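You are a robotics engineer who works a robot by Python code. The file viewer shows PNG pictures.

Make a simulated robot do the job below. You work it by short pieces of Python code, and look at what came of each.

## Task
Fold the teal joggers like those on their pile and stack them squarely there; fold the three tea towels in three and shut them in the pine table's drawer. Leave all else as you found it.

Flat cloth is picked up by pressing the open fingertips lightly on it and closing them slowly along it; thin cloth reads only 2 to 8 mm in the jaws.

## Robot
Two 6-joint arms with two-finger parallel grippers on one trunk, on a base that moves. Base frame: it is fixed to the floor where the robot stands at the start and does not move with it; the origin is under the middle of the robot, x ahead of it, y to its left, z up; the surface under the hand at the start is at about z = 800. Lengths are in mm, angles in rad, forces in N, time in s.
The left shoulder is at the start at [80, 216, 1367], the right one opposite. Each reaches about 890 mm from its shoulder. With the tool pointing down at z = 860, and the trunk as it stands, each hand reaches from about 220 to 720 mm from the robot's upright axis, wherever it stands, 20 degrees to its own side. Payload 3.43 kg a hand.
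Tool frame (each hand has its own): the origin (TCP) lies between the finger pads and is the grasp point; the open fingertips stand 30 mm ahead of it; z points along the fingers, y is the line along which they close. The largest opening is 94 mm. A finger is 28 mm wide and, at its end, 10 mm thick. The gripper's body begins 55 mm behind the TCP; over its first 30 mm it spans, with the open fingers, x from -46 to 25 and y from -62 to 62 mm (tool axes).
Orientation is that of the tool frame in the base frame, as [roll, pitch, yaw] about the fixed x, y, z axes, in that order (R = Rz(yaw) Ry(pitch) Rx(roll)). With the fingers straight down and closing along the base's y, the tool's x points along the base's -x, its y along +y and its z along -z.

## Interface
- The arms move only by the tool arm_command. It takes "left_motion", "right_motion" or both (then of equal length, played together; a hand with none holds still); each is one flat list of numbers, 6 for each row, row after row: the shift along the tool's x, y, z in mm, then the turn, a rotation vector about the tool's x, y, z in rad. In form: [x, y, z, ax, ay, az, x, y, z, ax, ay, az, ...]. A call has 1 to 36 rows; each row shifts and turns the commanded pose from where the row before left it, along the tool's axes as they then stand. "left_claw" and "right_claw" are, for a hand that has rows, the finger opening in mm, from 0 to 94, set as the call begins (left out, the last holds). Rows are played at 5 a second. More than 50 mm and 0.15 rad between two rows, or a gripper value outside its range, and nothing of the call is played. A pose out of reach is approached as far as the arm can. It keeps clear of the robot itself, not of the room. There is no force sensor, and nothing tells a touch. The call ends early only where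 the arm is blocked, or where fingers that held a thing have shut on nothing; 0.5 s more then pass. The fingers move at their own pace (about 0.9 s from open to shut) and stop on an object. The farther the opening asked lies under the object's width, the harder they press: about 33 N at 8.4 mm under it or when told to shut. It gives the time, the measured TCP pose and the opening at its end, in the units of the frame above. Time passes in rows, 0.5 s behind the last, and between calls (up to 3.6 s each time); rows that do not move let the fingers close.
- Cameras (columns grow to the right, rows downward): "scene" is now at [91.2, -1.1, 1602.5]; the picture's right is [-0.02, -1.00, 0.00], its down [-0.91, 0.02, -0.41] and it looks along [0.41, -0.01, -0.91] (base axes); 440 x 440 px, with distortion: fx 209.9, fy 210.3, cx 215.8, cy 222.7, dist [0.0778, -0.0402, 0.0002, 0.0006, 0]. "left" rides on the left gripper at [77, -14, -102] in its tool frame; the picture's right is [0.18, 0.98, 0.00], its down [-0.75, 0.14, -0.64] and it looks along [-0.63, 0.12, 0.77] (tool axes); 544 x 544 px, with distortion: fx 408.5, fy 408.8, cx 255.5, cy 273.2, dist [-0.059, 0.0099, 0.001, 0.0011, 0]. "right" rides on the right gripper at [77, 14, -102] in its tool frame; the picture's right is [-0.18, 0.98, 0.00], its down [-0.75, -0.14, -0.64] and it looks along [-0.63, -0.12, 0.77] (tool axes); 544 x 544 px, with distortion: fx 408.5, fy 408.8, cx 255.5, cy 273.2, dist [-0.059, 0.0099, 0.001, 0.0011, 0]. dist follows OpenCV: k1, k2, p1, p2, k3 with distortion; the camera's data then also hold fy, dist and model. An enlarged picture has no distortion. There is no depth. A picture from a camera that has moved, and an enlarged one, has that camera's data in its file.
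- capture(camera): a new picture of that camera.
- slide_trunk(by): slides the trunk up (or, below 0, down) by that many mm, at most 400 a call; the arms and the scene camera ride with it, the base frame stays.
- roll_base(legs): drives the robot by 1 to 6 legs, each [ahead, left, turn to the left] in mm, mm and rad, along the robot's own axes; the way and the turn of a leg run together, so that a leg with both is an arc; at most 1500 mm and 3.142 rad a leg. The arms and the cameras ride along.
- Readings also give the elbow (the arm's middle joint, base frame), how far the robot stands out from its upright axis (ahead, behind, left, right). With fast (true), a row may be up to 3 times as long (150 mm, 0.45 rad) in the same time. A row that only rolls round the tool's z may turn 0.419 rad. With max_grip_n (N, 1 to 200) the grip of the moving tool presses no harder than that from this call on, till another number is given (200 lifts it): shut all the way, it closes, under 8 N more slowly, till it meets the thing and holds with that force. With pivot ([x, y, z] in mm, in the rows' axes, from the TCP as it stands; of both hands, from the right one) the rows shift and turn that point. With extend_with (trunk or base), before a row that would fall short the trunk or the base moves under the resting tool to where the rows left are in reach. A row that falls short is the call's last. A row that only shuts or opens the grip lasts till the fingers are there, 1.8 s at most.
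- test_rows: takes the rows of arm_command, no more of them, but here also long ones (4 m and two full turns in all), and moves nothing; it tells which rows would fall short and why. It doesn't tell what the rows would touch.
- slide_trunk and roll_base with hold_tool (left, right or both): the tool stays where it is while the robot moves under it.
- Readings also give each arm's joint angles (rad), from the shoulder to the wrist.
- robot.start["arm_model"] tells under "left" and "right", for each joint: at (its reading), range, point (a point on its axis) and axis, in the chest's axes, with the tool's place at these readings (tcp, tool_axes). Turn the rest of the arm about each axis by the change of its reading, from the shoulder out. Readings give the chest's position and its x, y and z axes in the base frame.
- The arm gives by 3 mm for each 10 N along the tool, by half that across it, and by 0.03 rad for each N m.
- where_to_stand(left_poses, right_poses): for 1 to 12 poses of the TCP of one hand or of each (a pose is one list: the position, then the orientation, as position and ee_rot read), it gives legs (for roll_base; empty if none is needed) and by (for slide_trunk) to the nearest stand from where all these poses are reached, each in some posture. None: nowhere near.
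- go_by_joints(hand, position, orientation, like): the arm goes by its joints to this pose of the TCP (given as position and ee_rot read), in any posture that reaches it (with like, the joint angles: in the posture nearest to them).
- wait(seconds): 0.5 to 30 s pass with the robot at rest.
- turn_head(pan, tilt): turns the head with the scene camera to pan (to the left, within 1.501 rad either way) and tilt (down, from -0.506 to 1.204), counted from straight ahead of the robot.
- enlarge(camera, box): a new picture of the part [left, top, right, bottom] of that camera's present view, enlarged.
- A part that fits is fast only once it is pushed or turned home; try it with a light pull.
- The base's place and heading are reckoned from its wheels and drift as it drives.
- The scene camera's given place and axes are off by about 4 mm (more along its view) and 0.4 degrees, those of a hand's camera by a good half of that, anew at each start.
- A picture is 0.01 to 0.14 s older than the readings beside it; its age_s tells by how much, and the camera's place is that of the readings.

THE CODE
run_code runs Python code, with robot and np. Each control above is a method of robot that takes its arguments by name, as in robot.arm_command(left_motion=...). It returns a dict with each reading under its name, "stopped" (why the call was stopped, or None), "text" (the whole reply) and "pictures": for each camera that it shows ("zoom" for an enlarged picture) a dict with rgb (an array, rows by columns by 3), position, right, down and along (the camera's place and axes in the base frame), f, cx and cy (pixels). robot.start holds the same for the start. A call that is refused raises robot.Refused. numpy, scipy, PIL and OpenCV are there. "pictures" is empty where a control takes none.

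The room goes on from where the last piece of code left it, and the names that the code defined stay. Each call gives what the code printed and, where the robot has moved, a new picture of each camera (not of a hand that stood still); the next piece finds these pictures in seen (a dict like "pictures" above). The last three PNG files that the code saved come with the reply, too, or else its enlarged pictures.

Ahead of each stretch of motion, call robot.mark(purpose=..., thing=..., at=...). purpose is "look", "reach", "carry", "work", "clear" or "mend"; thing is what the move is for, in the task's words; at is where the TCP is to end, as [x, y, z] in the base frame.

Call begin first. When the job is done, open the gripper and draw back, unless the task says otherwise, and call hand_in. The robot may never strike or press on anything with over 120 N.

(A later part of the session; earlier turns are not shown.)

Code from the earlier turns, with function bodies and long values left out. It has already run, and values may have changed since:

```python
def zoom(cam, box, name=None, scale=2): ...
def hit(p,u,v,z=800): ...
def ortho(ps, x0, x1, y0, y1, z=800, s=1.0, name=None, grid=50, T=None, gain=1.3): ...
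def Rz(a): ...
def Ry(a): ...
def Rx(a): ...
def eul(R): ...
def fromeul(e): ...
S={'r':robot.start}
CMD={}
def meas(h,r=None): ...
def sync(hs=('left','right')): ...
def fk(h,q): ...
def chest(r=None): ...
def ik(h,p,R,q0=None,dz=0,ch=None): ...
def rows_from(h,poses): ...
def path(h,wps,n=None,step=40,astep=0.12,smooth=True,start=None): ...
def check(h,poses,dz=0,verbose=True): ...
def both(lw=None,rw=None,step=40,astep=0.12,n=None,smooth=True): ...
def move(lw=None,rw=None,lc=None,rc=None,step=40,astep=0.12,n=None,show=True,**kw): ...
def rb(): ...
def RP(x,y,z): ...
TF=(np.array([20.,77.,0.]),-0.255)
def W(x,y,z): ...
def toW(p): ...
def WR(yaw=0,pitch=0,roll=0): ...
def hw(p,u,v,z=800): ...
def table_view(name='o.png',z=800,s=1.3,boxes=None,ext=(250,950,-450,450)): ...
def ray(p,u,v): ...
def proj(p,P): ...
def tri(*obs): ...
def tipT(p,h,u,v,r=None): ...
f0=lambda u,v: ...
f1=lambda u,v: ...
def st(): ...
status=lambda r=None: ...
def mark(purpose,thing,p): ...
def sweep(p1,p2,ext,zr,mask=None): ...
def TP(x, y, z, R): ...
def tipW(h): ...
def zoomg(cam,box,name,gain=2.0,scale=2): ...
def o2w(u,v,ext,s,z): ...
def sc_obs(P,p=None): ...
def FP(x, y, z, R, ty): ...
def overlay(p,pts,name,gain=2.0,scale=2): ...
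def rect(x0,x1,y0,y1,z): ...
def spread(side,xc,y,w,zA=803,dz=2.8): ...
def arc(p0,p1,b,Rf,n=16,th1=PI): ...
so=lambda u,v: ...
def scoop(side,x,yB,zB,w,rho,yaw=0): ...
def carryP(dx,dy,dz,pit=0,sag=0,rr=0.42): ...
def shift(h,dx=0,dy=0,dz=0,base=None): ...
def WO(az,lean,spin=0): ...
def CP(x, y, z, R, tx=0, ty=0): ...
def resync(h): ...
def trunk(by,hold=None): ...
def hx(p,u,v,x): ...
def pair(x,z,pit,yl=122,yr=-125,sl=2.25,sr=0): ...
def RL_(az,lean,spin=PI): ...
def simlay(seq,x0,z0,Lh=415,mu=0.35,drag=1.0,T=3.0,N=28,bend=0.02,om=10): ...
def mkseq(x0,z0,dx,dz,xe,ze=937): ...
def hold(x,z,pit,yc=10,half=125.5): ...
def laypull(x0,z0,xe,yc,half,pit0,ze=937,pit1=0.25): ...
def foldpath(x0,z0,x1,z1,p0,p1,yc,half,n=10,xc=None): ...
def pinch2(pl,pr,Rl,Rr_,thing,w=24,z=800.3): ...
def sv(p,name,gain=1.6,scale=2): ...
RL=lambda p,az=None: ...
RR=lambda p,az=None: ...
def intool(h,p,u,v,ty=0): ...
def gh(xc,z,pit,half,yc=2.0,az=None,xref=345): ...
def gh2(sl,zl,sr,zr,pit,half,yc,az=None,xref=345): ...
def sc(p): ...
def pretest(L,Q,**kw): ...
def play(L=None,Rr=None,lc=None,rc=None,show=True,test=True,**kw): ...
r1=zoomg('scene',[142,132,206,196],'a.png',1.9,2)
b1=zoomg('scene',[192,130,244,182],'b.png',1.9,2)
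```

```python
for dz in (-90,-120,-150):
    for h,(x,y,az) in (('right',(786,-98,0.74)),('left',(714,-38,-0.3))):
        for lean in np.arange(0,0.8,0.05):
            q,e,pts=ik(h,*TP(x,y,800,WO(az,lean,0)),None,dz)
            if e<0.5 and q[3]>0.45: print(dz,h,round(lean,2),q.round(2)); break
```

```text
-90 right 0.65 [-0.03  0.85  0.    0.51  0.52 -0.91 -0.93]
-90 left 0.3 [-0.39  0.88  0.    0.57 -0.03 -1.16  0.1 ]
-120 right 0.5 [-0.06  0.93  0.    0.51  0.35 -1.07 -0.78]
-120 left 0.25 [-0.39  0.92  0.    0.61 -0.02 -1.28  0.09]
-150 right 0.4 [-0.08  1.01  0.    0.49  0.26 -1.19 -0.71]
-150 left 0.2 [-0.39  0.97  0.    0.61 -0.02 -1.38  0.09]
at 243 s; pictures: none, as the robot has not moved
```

```python
c_,C_=chest(); c75=(c_+Rz(TF[1])@np.array([75,0,0]),C_)
for dz in (-90,-120,-140):
    for h,(x,y,az) in (('right',(786,-98,0.74)),('left',(714,-38,-0.3))):
        for lean in np.arange(0,0.8,0.05):
            q,e,pts=ik(h,*TP(x,y,800,WO(az,lean,0)),None,dz,c75)
            if e<0.5 and q[3]>0.4: print(dz,h,round(lean,2),q.round(2)); break
lw=[TP(500,120,990,WO(0,0.55,-0.9)),TP(592,75,1020,WO(-0.3,0.45,0))]
rw=[TP(540,-125,990,WO(0,0.5,1.2)),TP(708,-102,1005,WO(0.3,0.3,0.44))]
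L,Q=both(lw,rw,40,0.12); print(len(L),check('left',L),check('right',Q)); print(pretest(L,Q))
```

```text
-90 right 0.1 [-0.16  0.92  0.    0.53  0.06 -1.37 -0.58]
-90 left 0.0 [-0.43  0.87  0.    0.63 -0.   -1.5   0.12]
-120 right 0.05 [-0.17  0.95  0.    0.57  0.03 -1.48 -0.57]
-120 left 0.0 [-0.43  0.85  0.    0.77 -0.   -1.62  0.12]
-140 right 0.0 [-0.18  1.    0.    0.52  0.   -1.53 -0.56]
-140 left 0.0 [-0.43  0.84  0.    0.84 -0.   -1.69  0.12]
15 (np.float64(4.869652791439041e-13), array([-0.26378505,  0.35311884,  0.        ,  1.89652625,  0.01847791,
       -1.79986988, -0.03319376])) (np.float64(3.8331407170148224e-12), array([-0.15970514,  0.70526188,  0.        ,  1.2771609 ,  0.04007355,
       -1.68506158, -0.56450901]))
every row is in reach
at 243 s; pictures: scene
```

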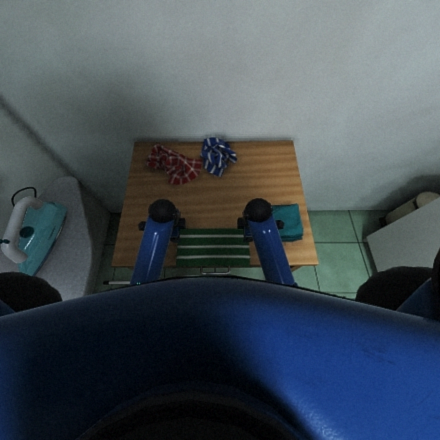

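```python
lw=[TP(500,120,1000,WO(0,0.55,-0.9)),TP(592,75,1030,WO(-0.3,0.45,0))]
rw=[TP(540,-125,1000,WO(0,0.5,1.2)),TP(708,-102,1015,WO(0.3,0.3,0.44))]
mark('reach','blue tea towel',W(775,-104,914))
move(lw,rw,lc=24,rc=24,step=45,astep=0.14,max_grip_n=200)
def roll(legs,hold=None):
    r=robot.roll_base(legs=legs,hold_tool=hold) if hold else robot.roll_base(legs=legs)
    S['r']=r
    for h in ('left','right'): resync(h)
    print('base',r['robot x, y, heading'] if 'robot x, y, heading' in r else '',r['stopped'] or ''); return r
r=roll([[75,0,0]])
r=trunk(-130)
st(); print(tipW('left'),tipW('right'))
a=zoomg('left',[0,0,544,400],'a.png',1.8,2); b=zoomg('right',[60,0,480,400],'b.png',1.8,2)
c=zoomg('scene',[170,100,290,220],'c.png',1.8,2)
```

```text
t 245.9 
left W [ 580.7   78.6 1057.1] w 24.3 err [ 1.2 -0.2  0.1] rot err [0.002 0.    0.004] q [-0.26  0.37  0.    1.91  0.01 -1.83 -0.03]
right W [ 699.5 -105.  1044. ] w 24.3 err [-0.  -0.4  0.3] rot err [-0.001  0.006 -0.003] q [-0.16  0.72  0.    1.29  0.04 -1.72 -0.56]
base [89.5, 56.6, -0.241] 
chest z 1258.2
t 249.6 
left W [653.1  80.3 927.5] w 24.3 err [-0.3 -1.   0.7] rot err [0. 0. 0.] q [-0.26  0.37  0.    1.91  0.01 -1.83 -0.03]
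right W [ 772.9 -103.3  914.2] w 24.3 err [-0.3 -1.   0.7] rot err [0. 0. 0.] q [-0.16  0.72  0.    1.29  0.04 -1.71 -0.56]
[665.6  76.6 900.5] [ 781.3 -100.7  885.5]
at 250 s; pictures: scene, right, left, a.png, b.png, c.png
```

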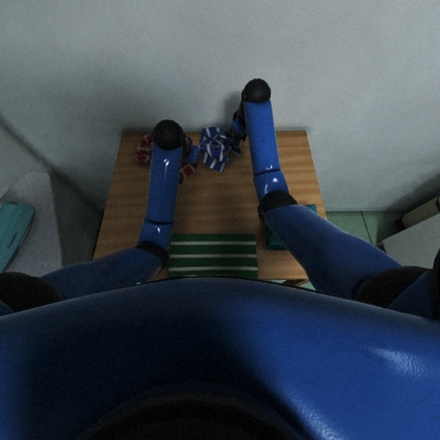

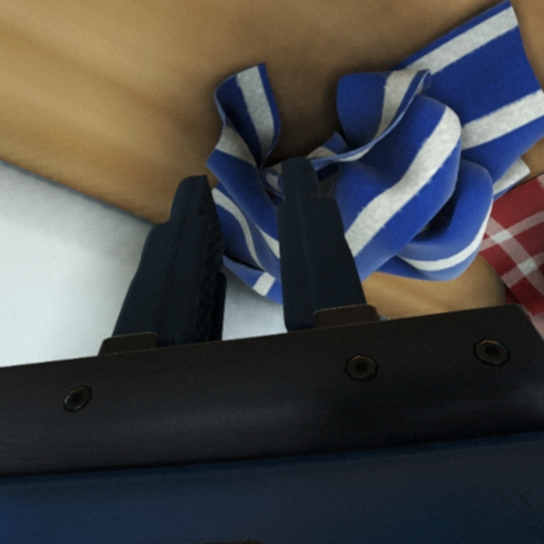

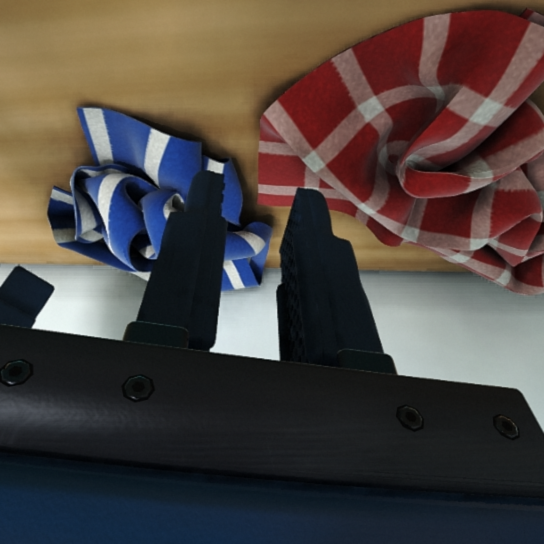

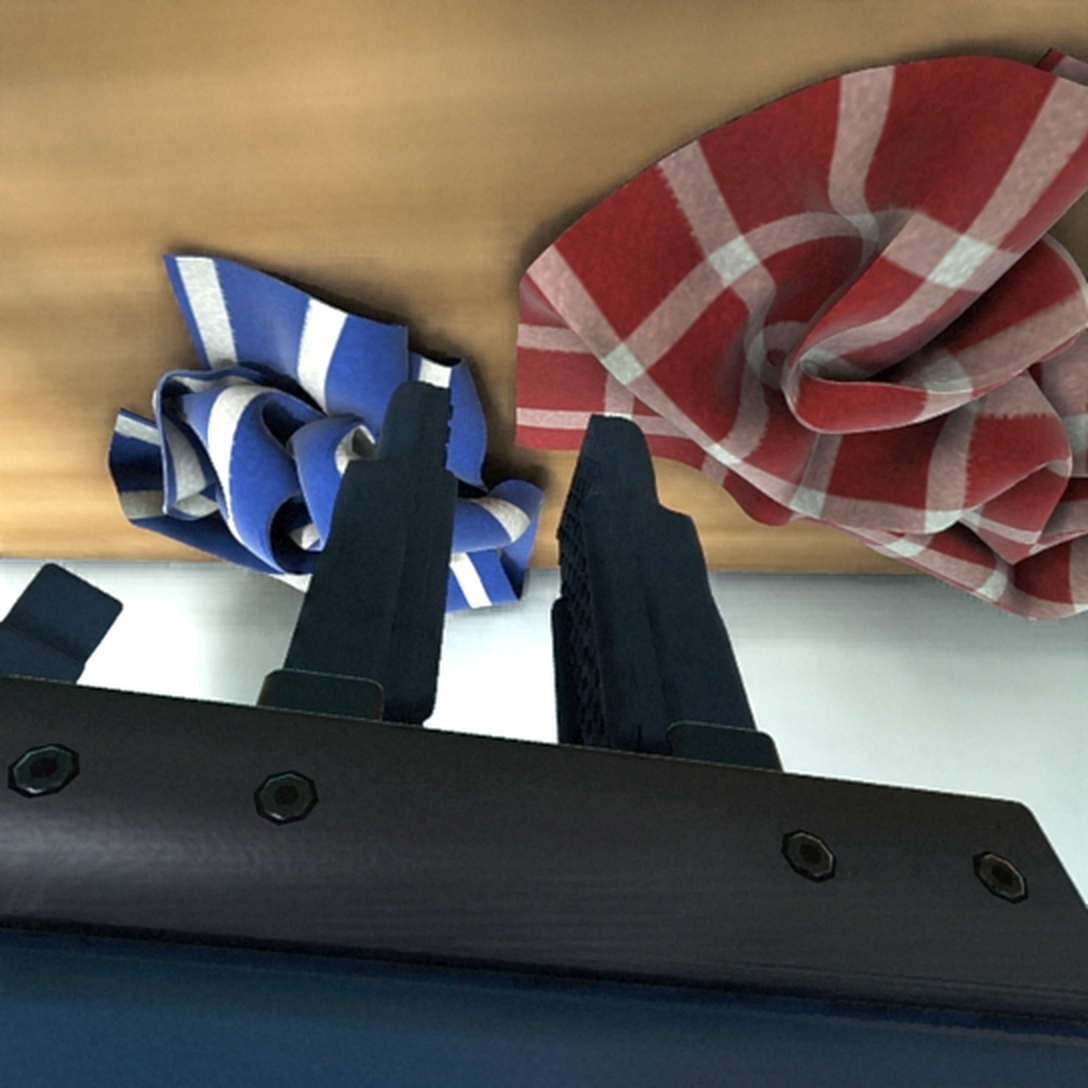

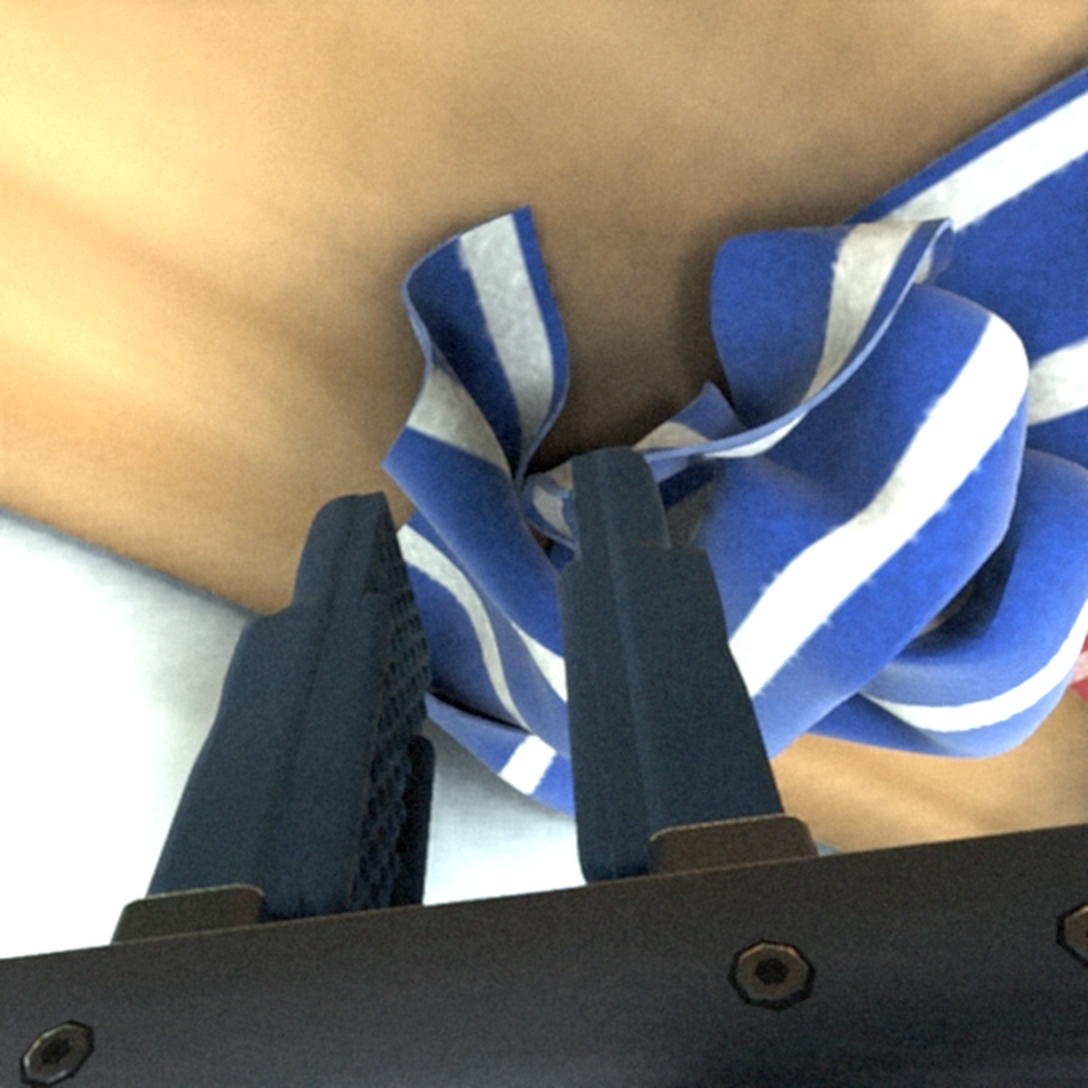

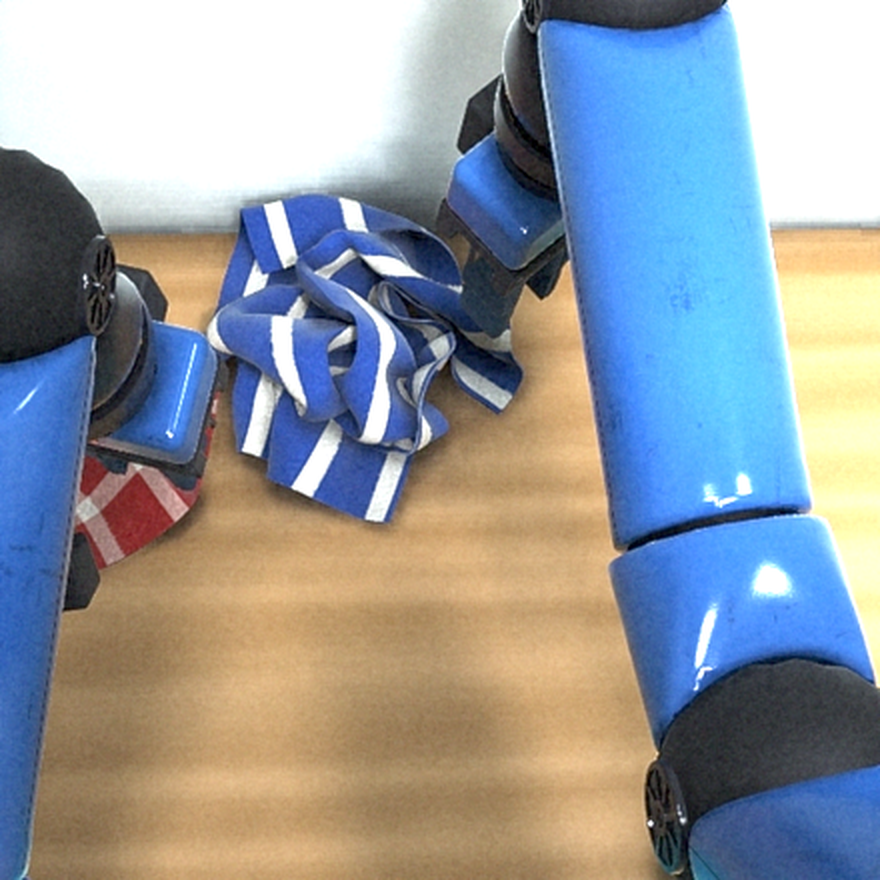

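```python
H=lambda p,u,v:(p,u/2,v/2)
print('B2',tri(H(b,528,207),H(c,498,413),H(a,121,409)), hw(b,528/2,207/2,801.5))
print('bend',tri(H(b,403,290),H(c,522,378),H(a,108,462)))
print('top',tri(H(b,383,465),H(a,127,520)))
print('stripe2 edge',tri(H(b,410,427),H(a,119,492)))
print('hem',tri(H(b,568,380),H(c,452,372)), hw(b,568/2,380/2,802))
print('lobe',hw(b,712/2,290/2,805),hw(b,725/2,240/2,805))
print('B1',tri(H(a,164,254),H(c,385,522)),hw(a,164/2,254/2,802)); print('B1 hem',tri(H(a,205,367),H(c,407,455)),hw(a,205/2,367/2,802))
print('B1 side',tri(H(a,407,326),H(c,268,480)))
b2=zoomg('right',[190,60,330,200],'b.png',2.2,2)
```

```text
B2 (array([ 773.9, -103.8,  801.1]), [3.9, 5.9, 2.9]) [ 774.5 -107.7  801.5]
bend (array([ 792.1, -117.7,  813.5]), [5.1, 7.9, 3.6])
top (array([ 812.1, -114.2,  837.2]), [3.0, 3.0])
stripe2 edge (array([ 803.6, -113.3,  830.5]), [5.2, 5.2])
hem (array([810.7, -74.7, 789.3]), [0.9, 0.9]) [801.6 -80.2 802. ]
lobe [766.6 -69.9 805. ] [757.6 -74.5 805. ]
B1 (array([684.1, -31.3, 818. ]), [1.3, 1.3]) [699.8 -44.3 802. ]
B1 hem (array([730.7, -43.8, 817.4]), [2.4, 2.4]) [752.  -57.6 802. ]
B1 side (array([711.1,  32.2, 821. ]), [2.1, 2.1])
at 250 s; pictures: b.png
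```

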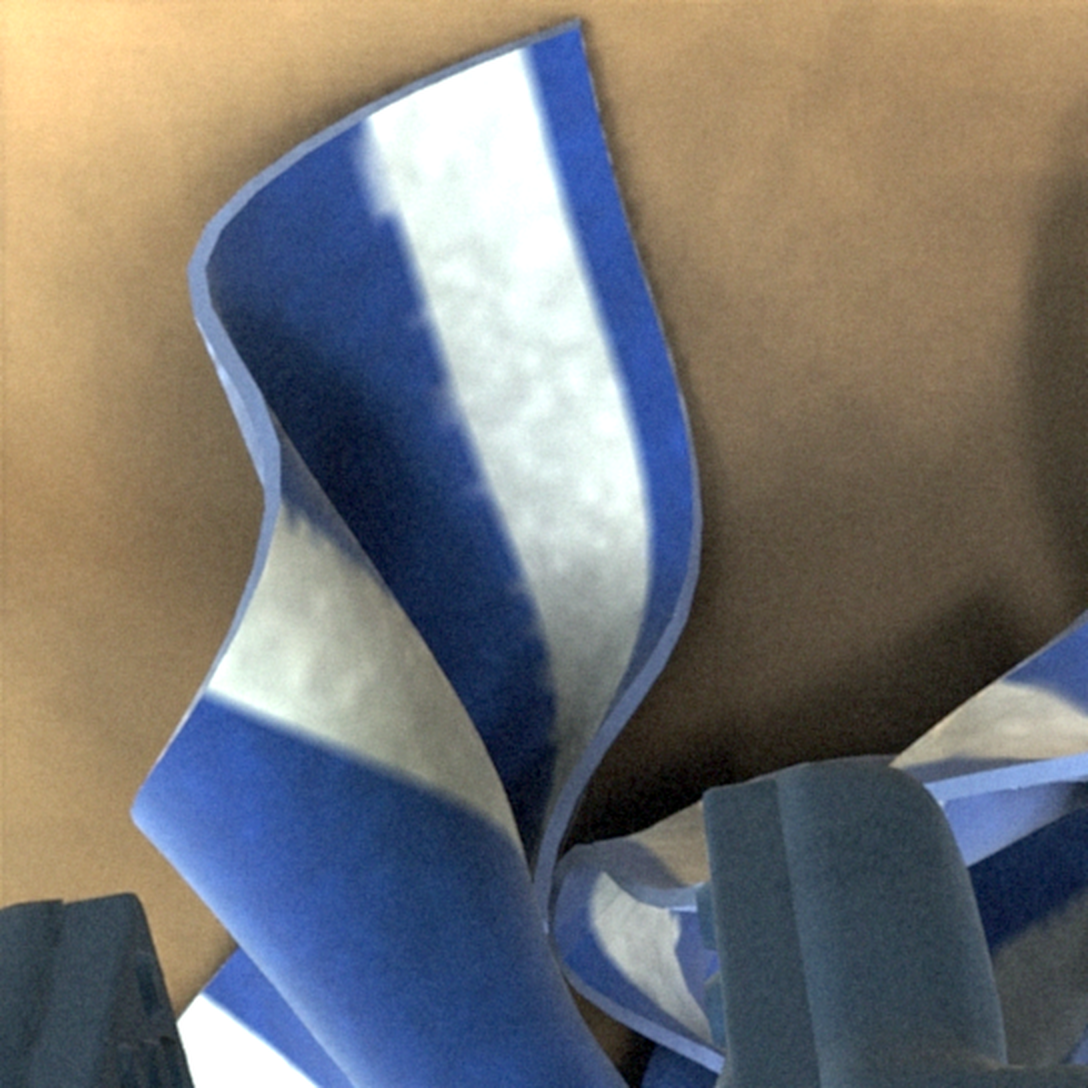

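```python
RB2=WO(0.78,0.02,0); nin=np.array([0.703,-0.711]); pB2=np.array([788.5,-99.0])
mark('reach','blue tea towel',W(*pB2,831))
move(None,[TP(*(pB2-12*nin),850,WO(0.6,0.12,0.18)),TP(*(pB2-12*nin),818,RB2),TP(*(pB2-1*nin),807,RB2)],rc=23,step=18)
b2=zoomg('right',[130,60,390,320],'b.png',2.2,2)
a=zoomg('left',[0,60,260,320],'a.png',2.2,2)
```

```text
t 252.3 
left W [653.4  80.3 927.1] w 24.3 err [ 0.  -1.   0.3] rot err [ 0.001  0.001 -0.   ] q [-0.26  0.37  0.    1.91  0.01 -1.83 -0.03]
right W [ 785.1 -100.   837.4] w 22.3 err [-2.3 -1.3  0.4] rot err [0.001 0.005 0.004] q [-0.17  0.99  0.    0.56  0.01 -1.53 -0.61]
at 252 s; pictures: scene, right, b.png, a.png
```

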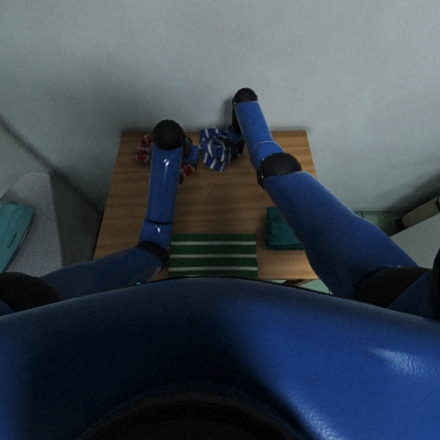

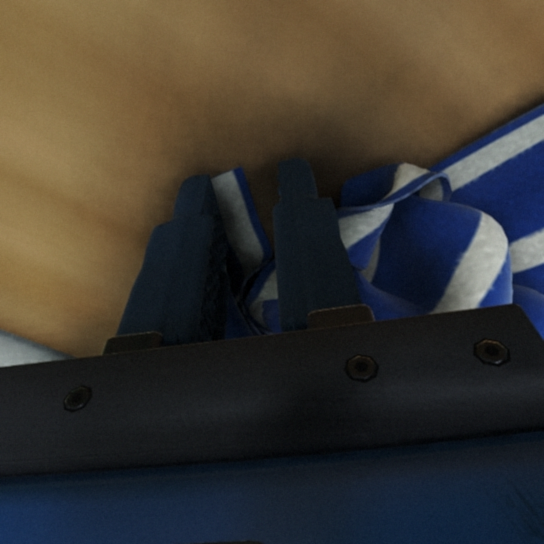

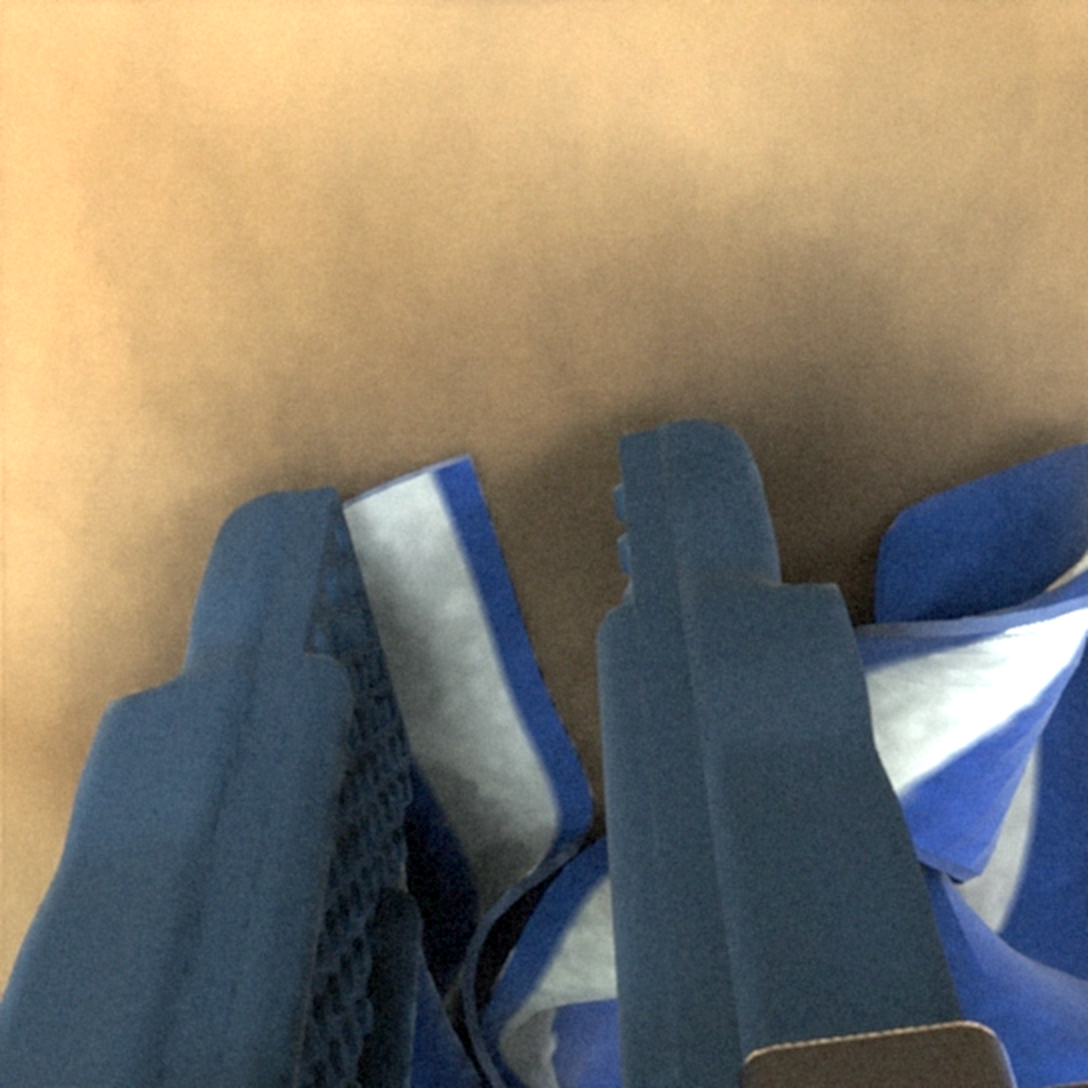

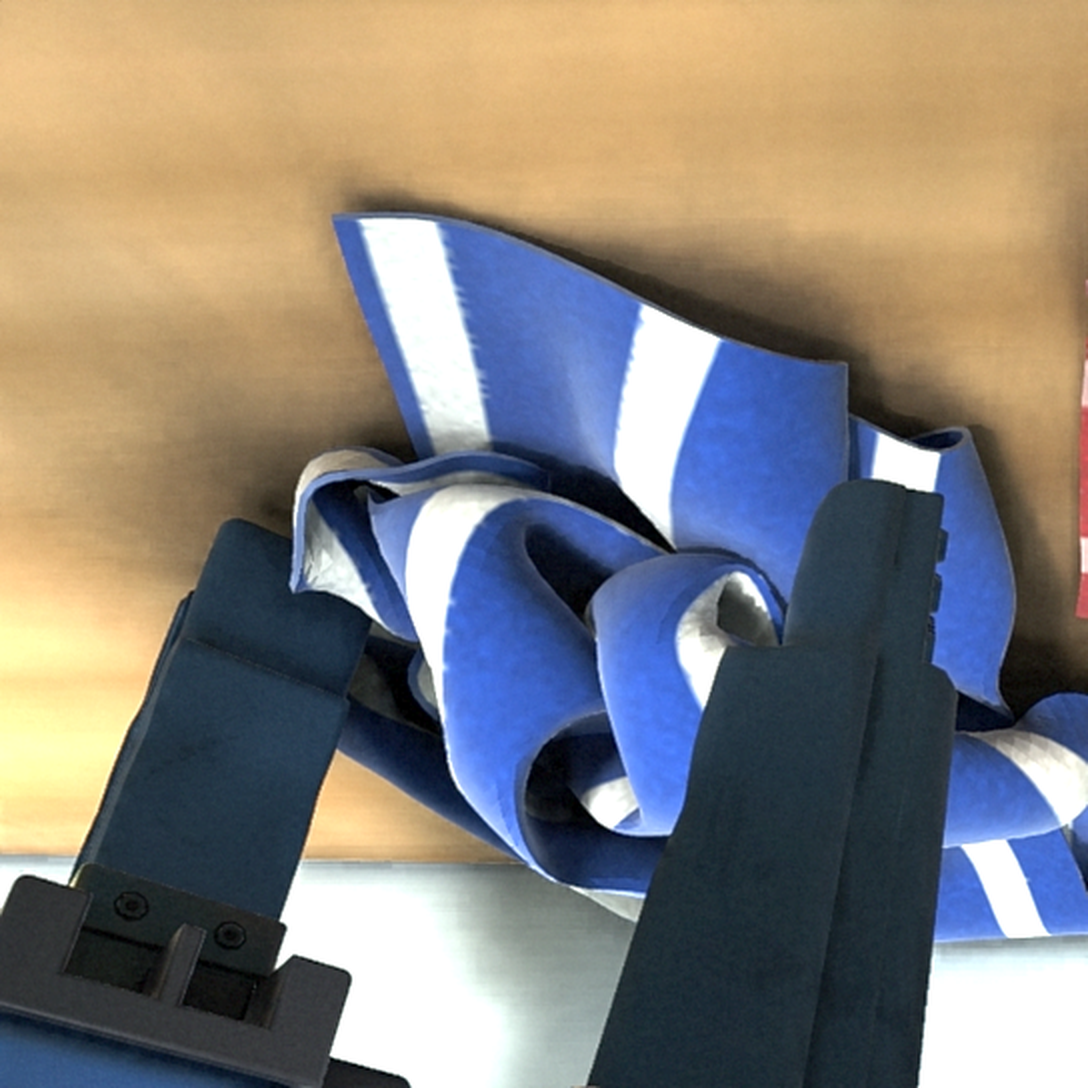

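```python
def flat_tool(h,p,u,v,z=801.5):
    P,R=meas(h); X=hit(p,u/2,v/2,z); return (R.T@(X-P)).round(1)
print(flat_tool('right',b2,470,455),flat_tool('right',b2,590,790),hw(b2,235,227.5,801.5))
pB2b=pB2+3*nin+np.array([1.5,1.5])
move(None,[TP(*pB2b,804,WO(0.78,0.03,0)),TP(*pB2b,800.3,WO(0.78,0.03,0))],step=5)
mark('work','blue tea towel',W(*pB2b,831))
play(None,[CMD['right']]*2,rc=0,max_grip_n=16)
b2=zoomg('right',[130,60,390,320],'b.png',2.2,2)
```

```text
[14.5 -2.4 35.7] [-24.    2.2  36.3] [ 776.8 -111.4  801.5]
t 253.1 
left W [652.6  80.3 927.6] w 24.3 err [-0.7 -1.   0.8] rot err [0. 0. 0.] q [-0.26  0.37  0.    1.91  0.01 -1.83 -0.03]
right W [ 789.6 -101.5  833.3] w 22.3 err [-1.8 -1.2  3. ] rot err [0.001 0.001 0.004] q [-0.16  1.02  0.    0.48  0.02 -1.47 -0.61]
t 255.9 
left W [652.9  80.3 927.4] w 24.3 err [-0.5 -1.1  0.6] rot err [0. 0. 0.] q [-0.26  0.37  0.    1.91  0.01 -1.83 -0.03]
right W [ 790.4 -101.6  833.5] w 2.3 err [-1.1 -1.3  3.2] rot err [-0.006 -0.001  0.   ] q [-0.17  1.01  0.    0.48  0.01 -1.47 -0.61]
at 256 s; pictures: scene, right, b.png
```

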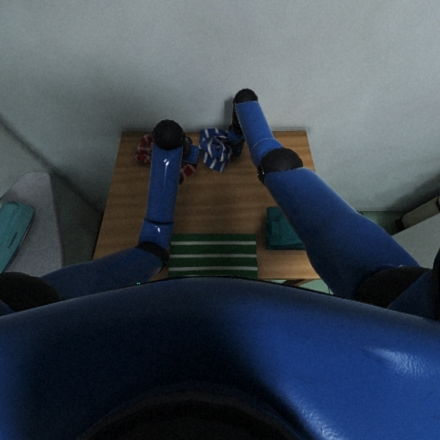

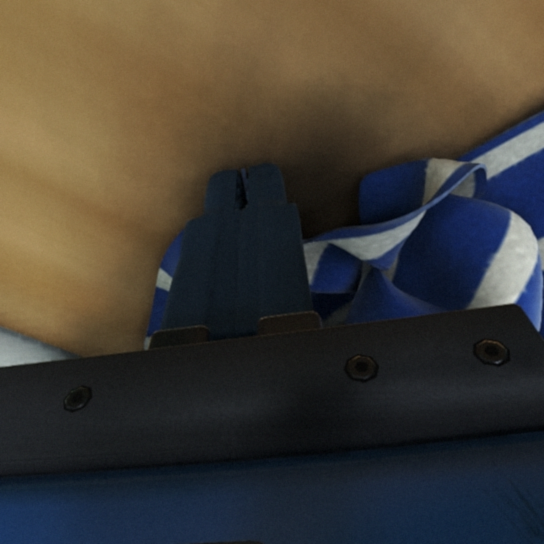

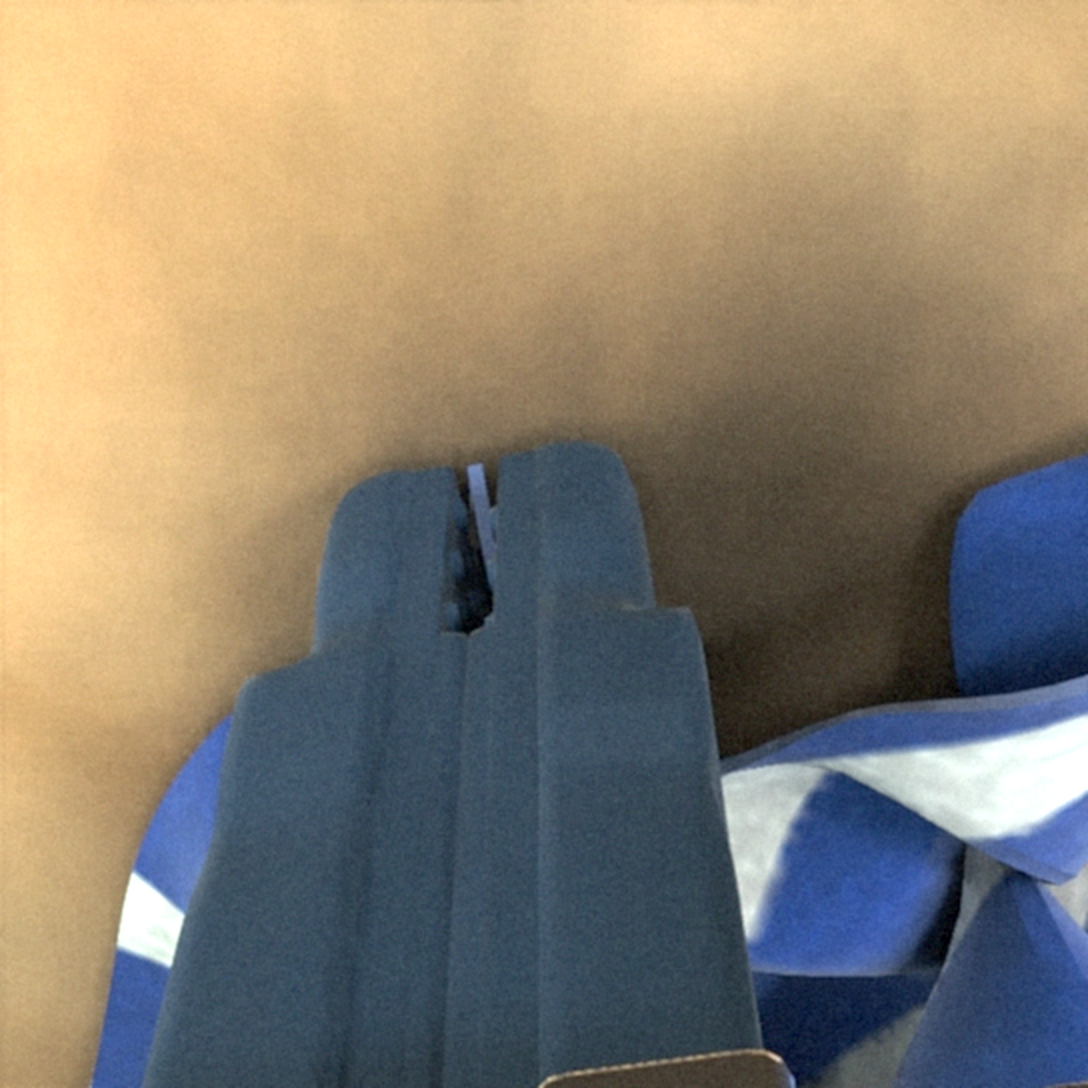

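```python
mark('work','blue tea towel',W(765,-205,875))
p0=np.array(tipW('right'))
move([TP(680,45,885,WO(-0.3,0.3,0)),TP(690,10,868,WO(-0.3,0.2,0))],[TP(784,-108,826,WO(0.78,0.05,0.05)),TP(762,-205,845,WO(0.2,0.1,0.95))],rc=0,step=22,max_grip_n=25)
a=zoomg('left',[60,0,460,400],'a.png',2.0,2); b=zoomg('right',[100,20,440,360],'b.png',2.0,2)
c=zoomg('scene',[185,105,275,195],'c.png',1.8,2)
```

```text
t 258.0 
left W [684.1  10.4 897.5] w 24.3 err [-0.2 -1.4  0.1] rot err [ 0.004 -0.004 -0.002] q [-0.38  0.6   0.    1.48 -0.02 -1.87  0.06]
right W [ 757.1 -207.4  874.9] w 2.0 err [-2.  -1.8  0. ] rot err [-0.004  0.004 -0.001] q [-0.    0.74  0.    1.16  0.02 -1.8  -1.14]
at 258 s; pictures: scene, right, left, a.png, b.png, c.png
```

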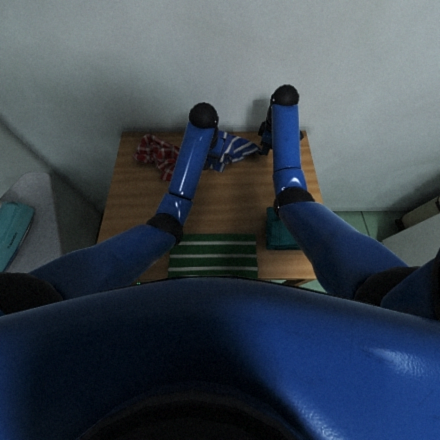

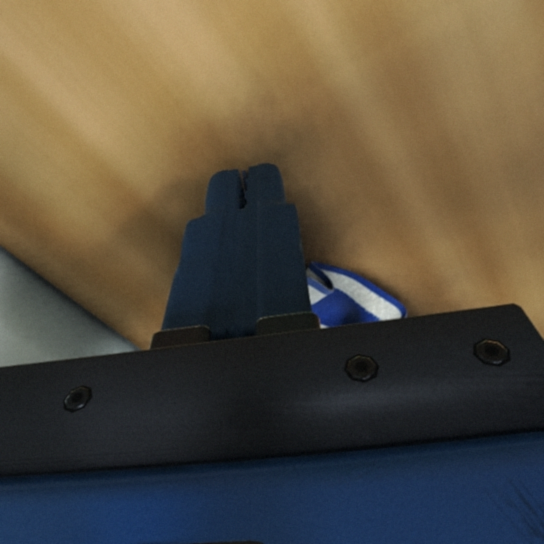

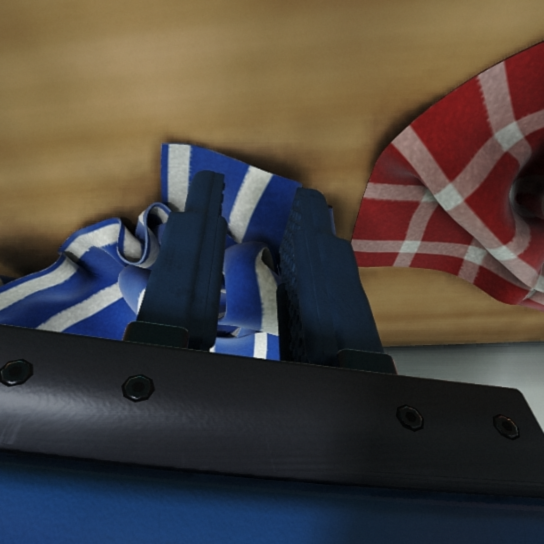

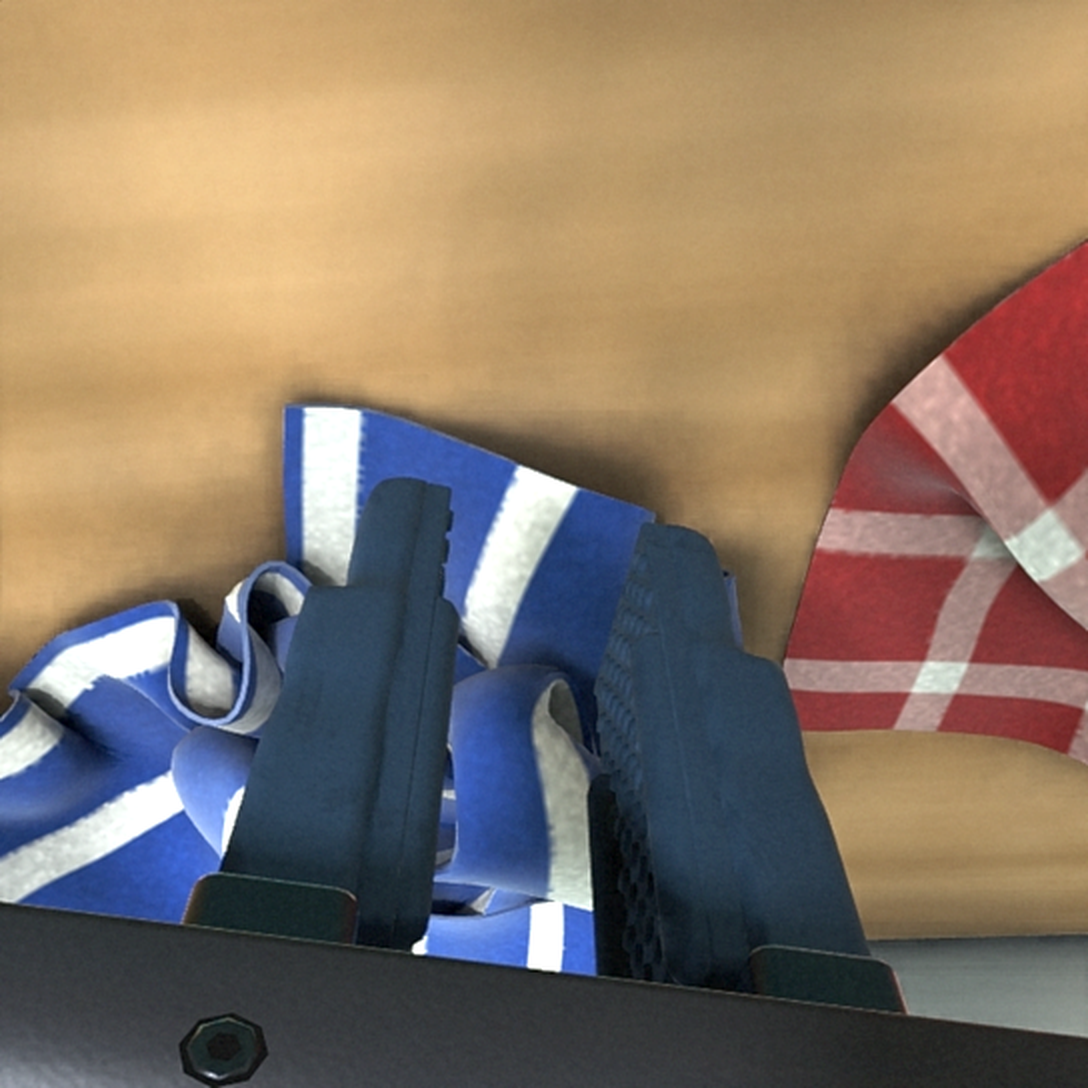

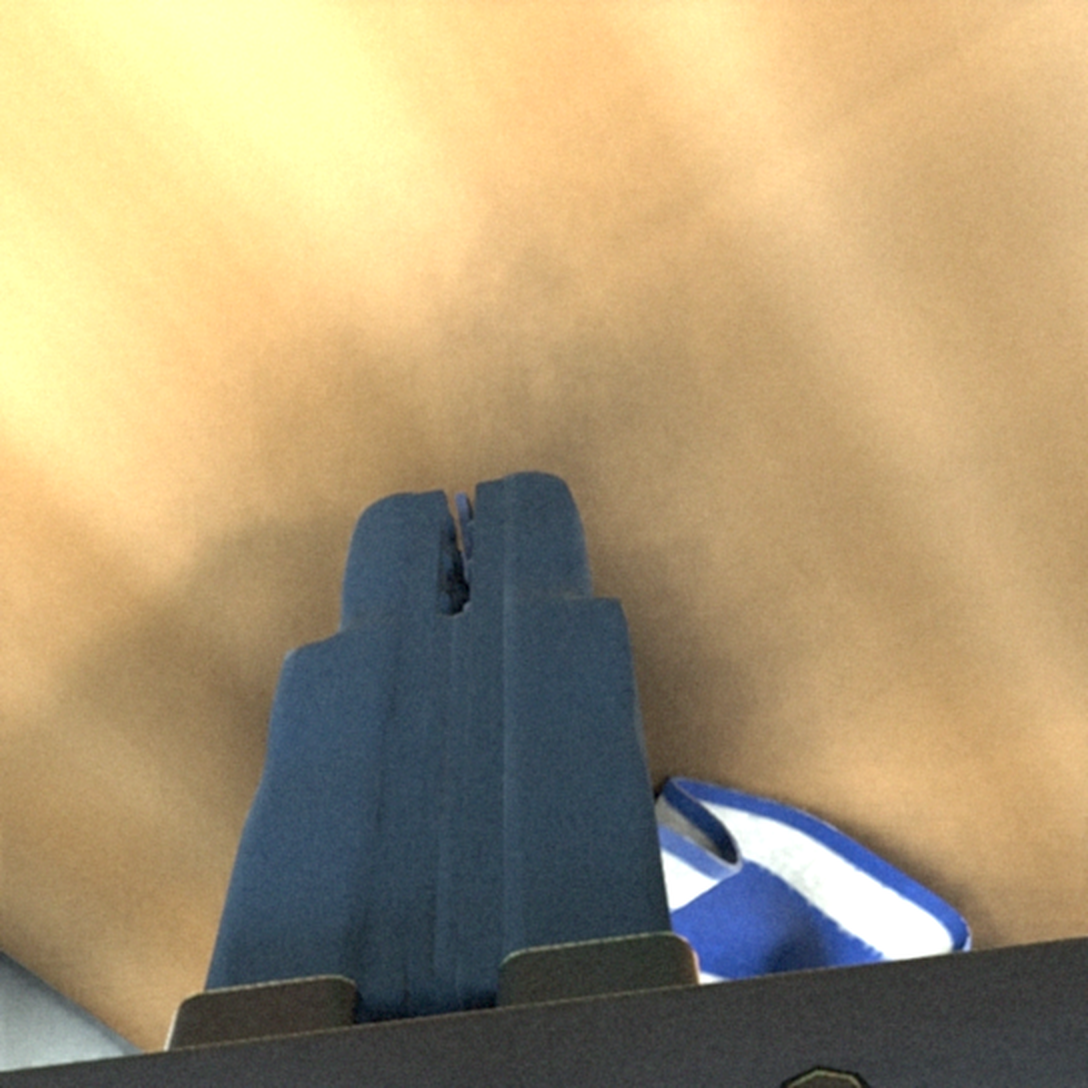

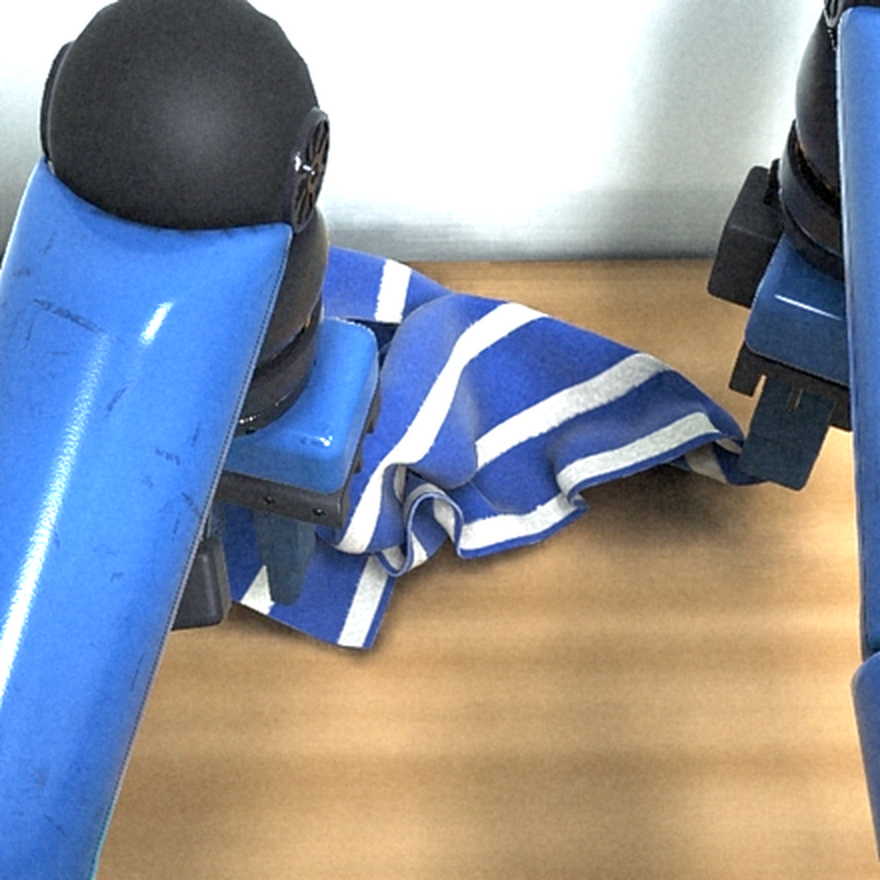

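```python
print(tri(H(a,285,405),H(c,372,648)),hw(a,285/2,405/2,802),hw(a,287/2,562/2,802),hw(c,372/2,648/2,802),hw(c,391/2,577/2,802),hw(a,360/2,407/2,802))
B1=hw(a,285/2,405/2,803)[:2]; e=hw(a,287/2,562/2,803)[:2]-B1; e/=np.linalg.norm(e); azh=np.arctan2(e[1],e[0]); n1=np.array([-e[1],e[0]]); print(B1,azh)
pB1=B1+17*e+6*n1
mark('reach','blue tea towel',W(*pB1,831))
move([TP(*(pB1-4*e),845,WO(azh,0.08,0)),TP(*pB1,811,WO(azh,0,0))],None,lc=24,step=18)
a=zoomg('left',[130,60,390,320],'a.png',2.2,2)
```

```text
(array([687.4, -35.5, 816.4]), [3.4, 3.4]) [700.2 -42.8 802. ] [739.2 -54.3 802. ] [694.4 -35.  802. ] [730.7 -43.9 802. ] [702.  -28.4 802. ]
[699.6 -42.4] -0.28884707323762465
t 260.0 
left W [717.6 -42.9 841.3] w 24.3 err [ 0.  -1.4  0.3] rot err [ 0.003 -0.002 -0.003] q [-0.44  0.88  0.    0.78 -0.   -1.66  0.14]
right W [ 757.3 -206.7  875.1] w 2.0 err [-1.7 -1.2  0.2] rot err [-0.004  0.004 -0.001] q [-0.    0.74  0.    1.16  0.01 -1.8  -1.14]
at 260 s; pictures: scene, left, a.png
```

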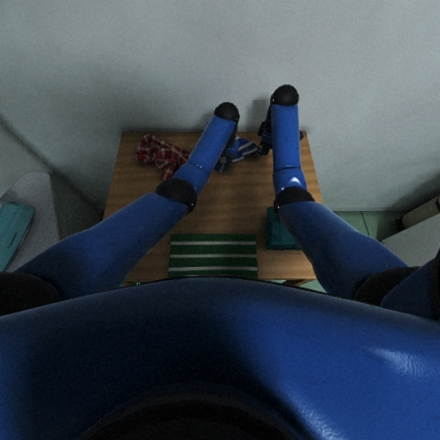

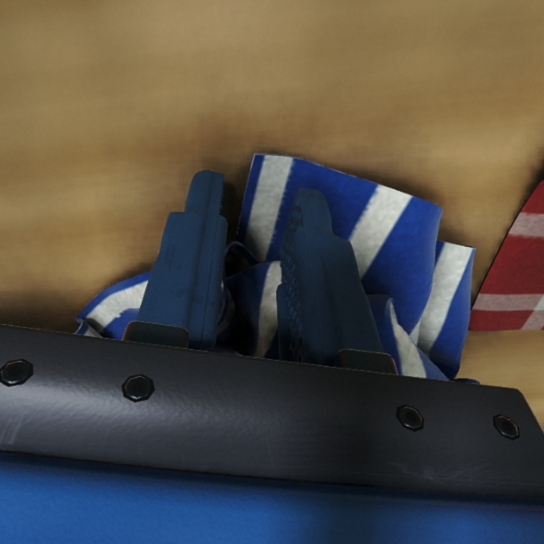

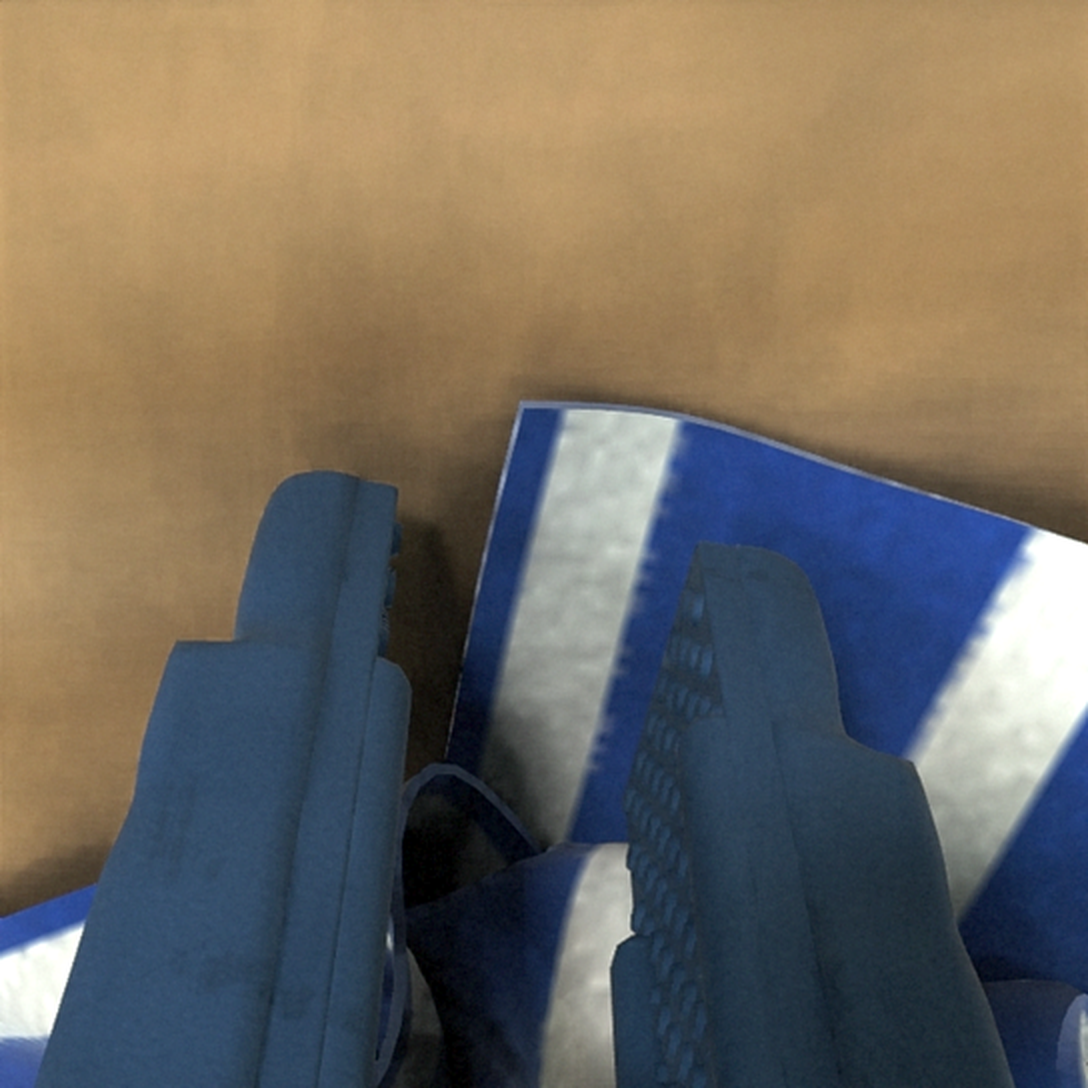

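```python
print(flat_tool('left',a,520,402,802),[flat_tool('left',a,445,765,z_) for z_ in (803,812,820)],[flat_tool('left',a,560,848,z_) for z_ in (812,820,830)])
```

```text
[17.4 -3.9 39.3] [array([-21.7,  -4.4,  38.3]), array([-15.3,  -5.1,  29.3]), array([-9.6, -5.7, 21.3])] [array([-23.2,   7.7,  29.3]), array([-17. ,   6.4,  21.3]), array([-9.2,  4.6, 11.3])]
at 260 s; pictures: none, as the robot has not moved
```

```python
pB1b=pB1-4.5*e-0.5*n1
move([TP(*pB1b,805,WO(azh,0,0)),TP(*pB1b,800.5,WO(azh,0,0))],None,step=6)
mark('work','blue tea towel',W(*pB1b,831))
play([CMD['left']]*2,None,lc=0,max_grip_n=16)
a=zoomg('left',[130,60,390,320],'a.png',2.2,2)
```

```text
t 260.9 
left W [713.  -42.1 831.9] w 24.3 err [-0.2 -1.4  1.4] rot err [ 0.002 -0.004 -0.003] q [-0.44  0.86  0.    0.79 -0.   -1.65  0.14]
right W [ 757.2 -206.8  875.3] w 2.0 err [-1.8 -1.2  0.4] rot err [-0.004  0.004 -0.001] q [-0.    0.74  0.    1.16  0.01 -1.8  -1.14]
t 262.7 
left W [714.3 -42.6 835.2] w 4.9 err [ 1.2 -1.9  4.7] rot err [-0.001 -0.005 -0.004] q [-0.44  0.86  0.    0.79 -0.   -1.65  0.14]
right W [ 756.8 -206.9  875.4] w 2.0 err [-2.3 -1.3  0.5] rot err [-0.004  0.004 -0.001] q [-0.    0.74  0.    1.16  0.01 -1.8  -1.14]
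at 263 s; pictures: scene, left, a.png
```

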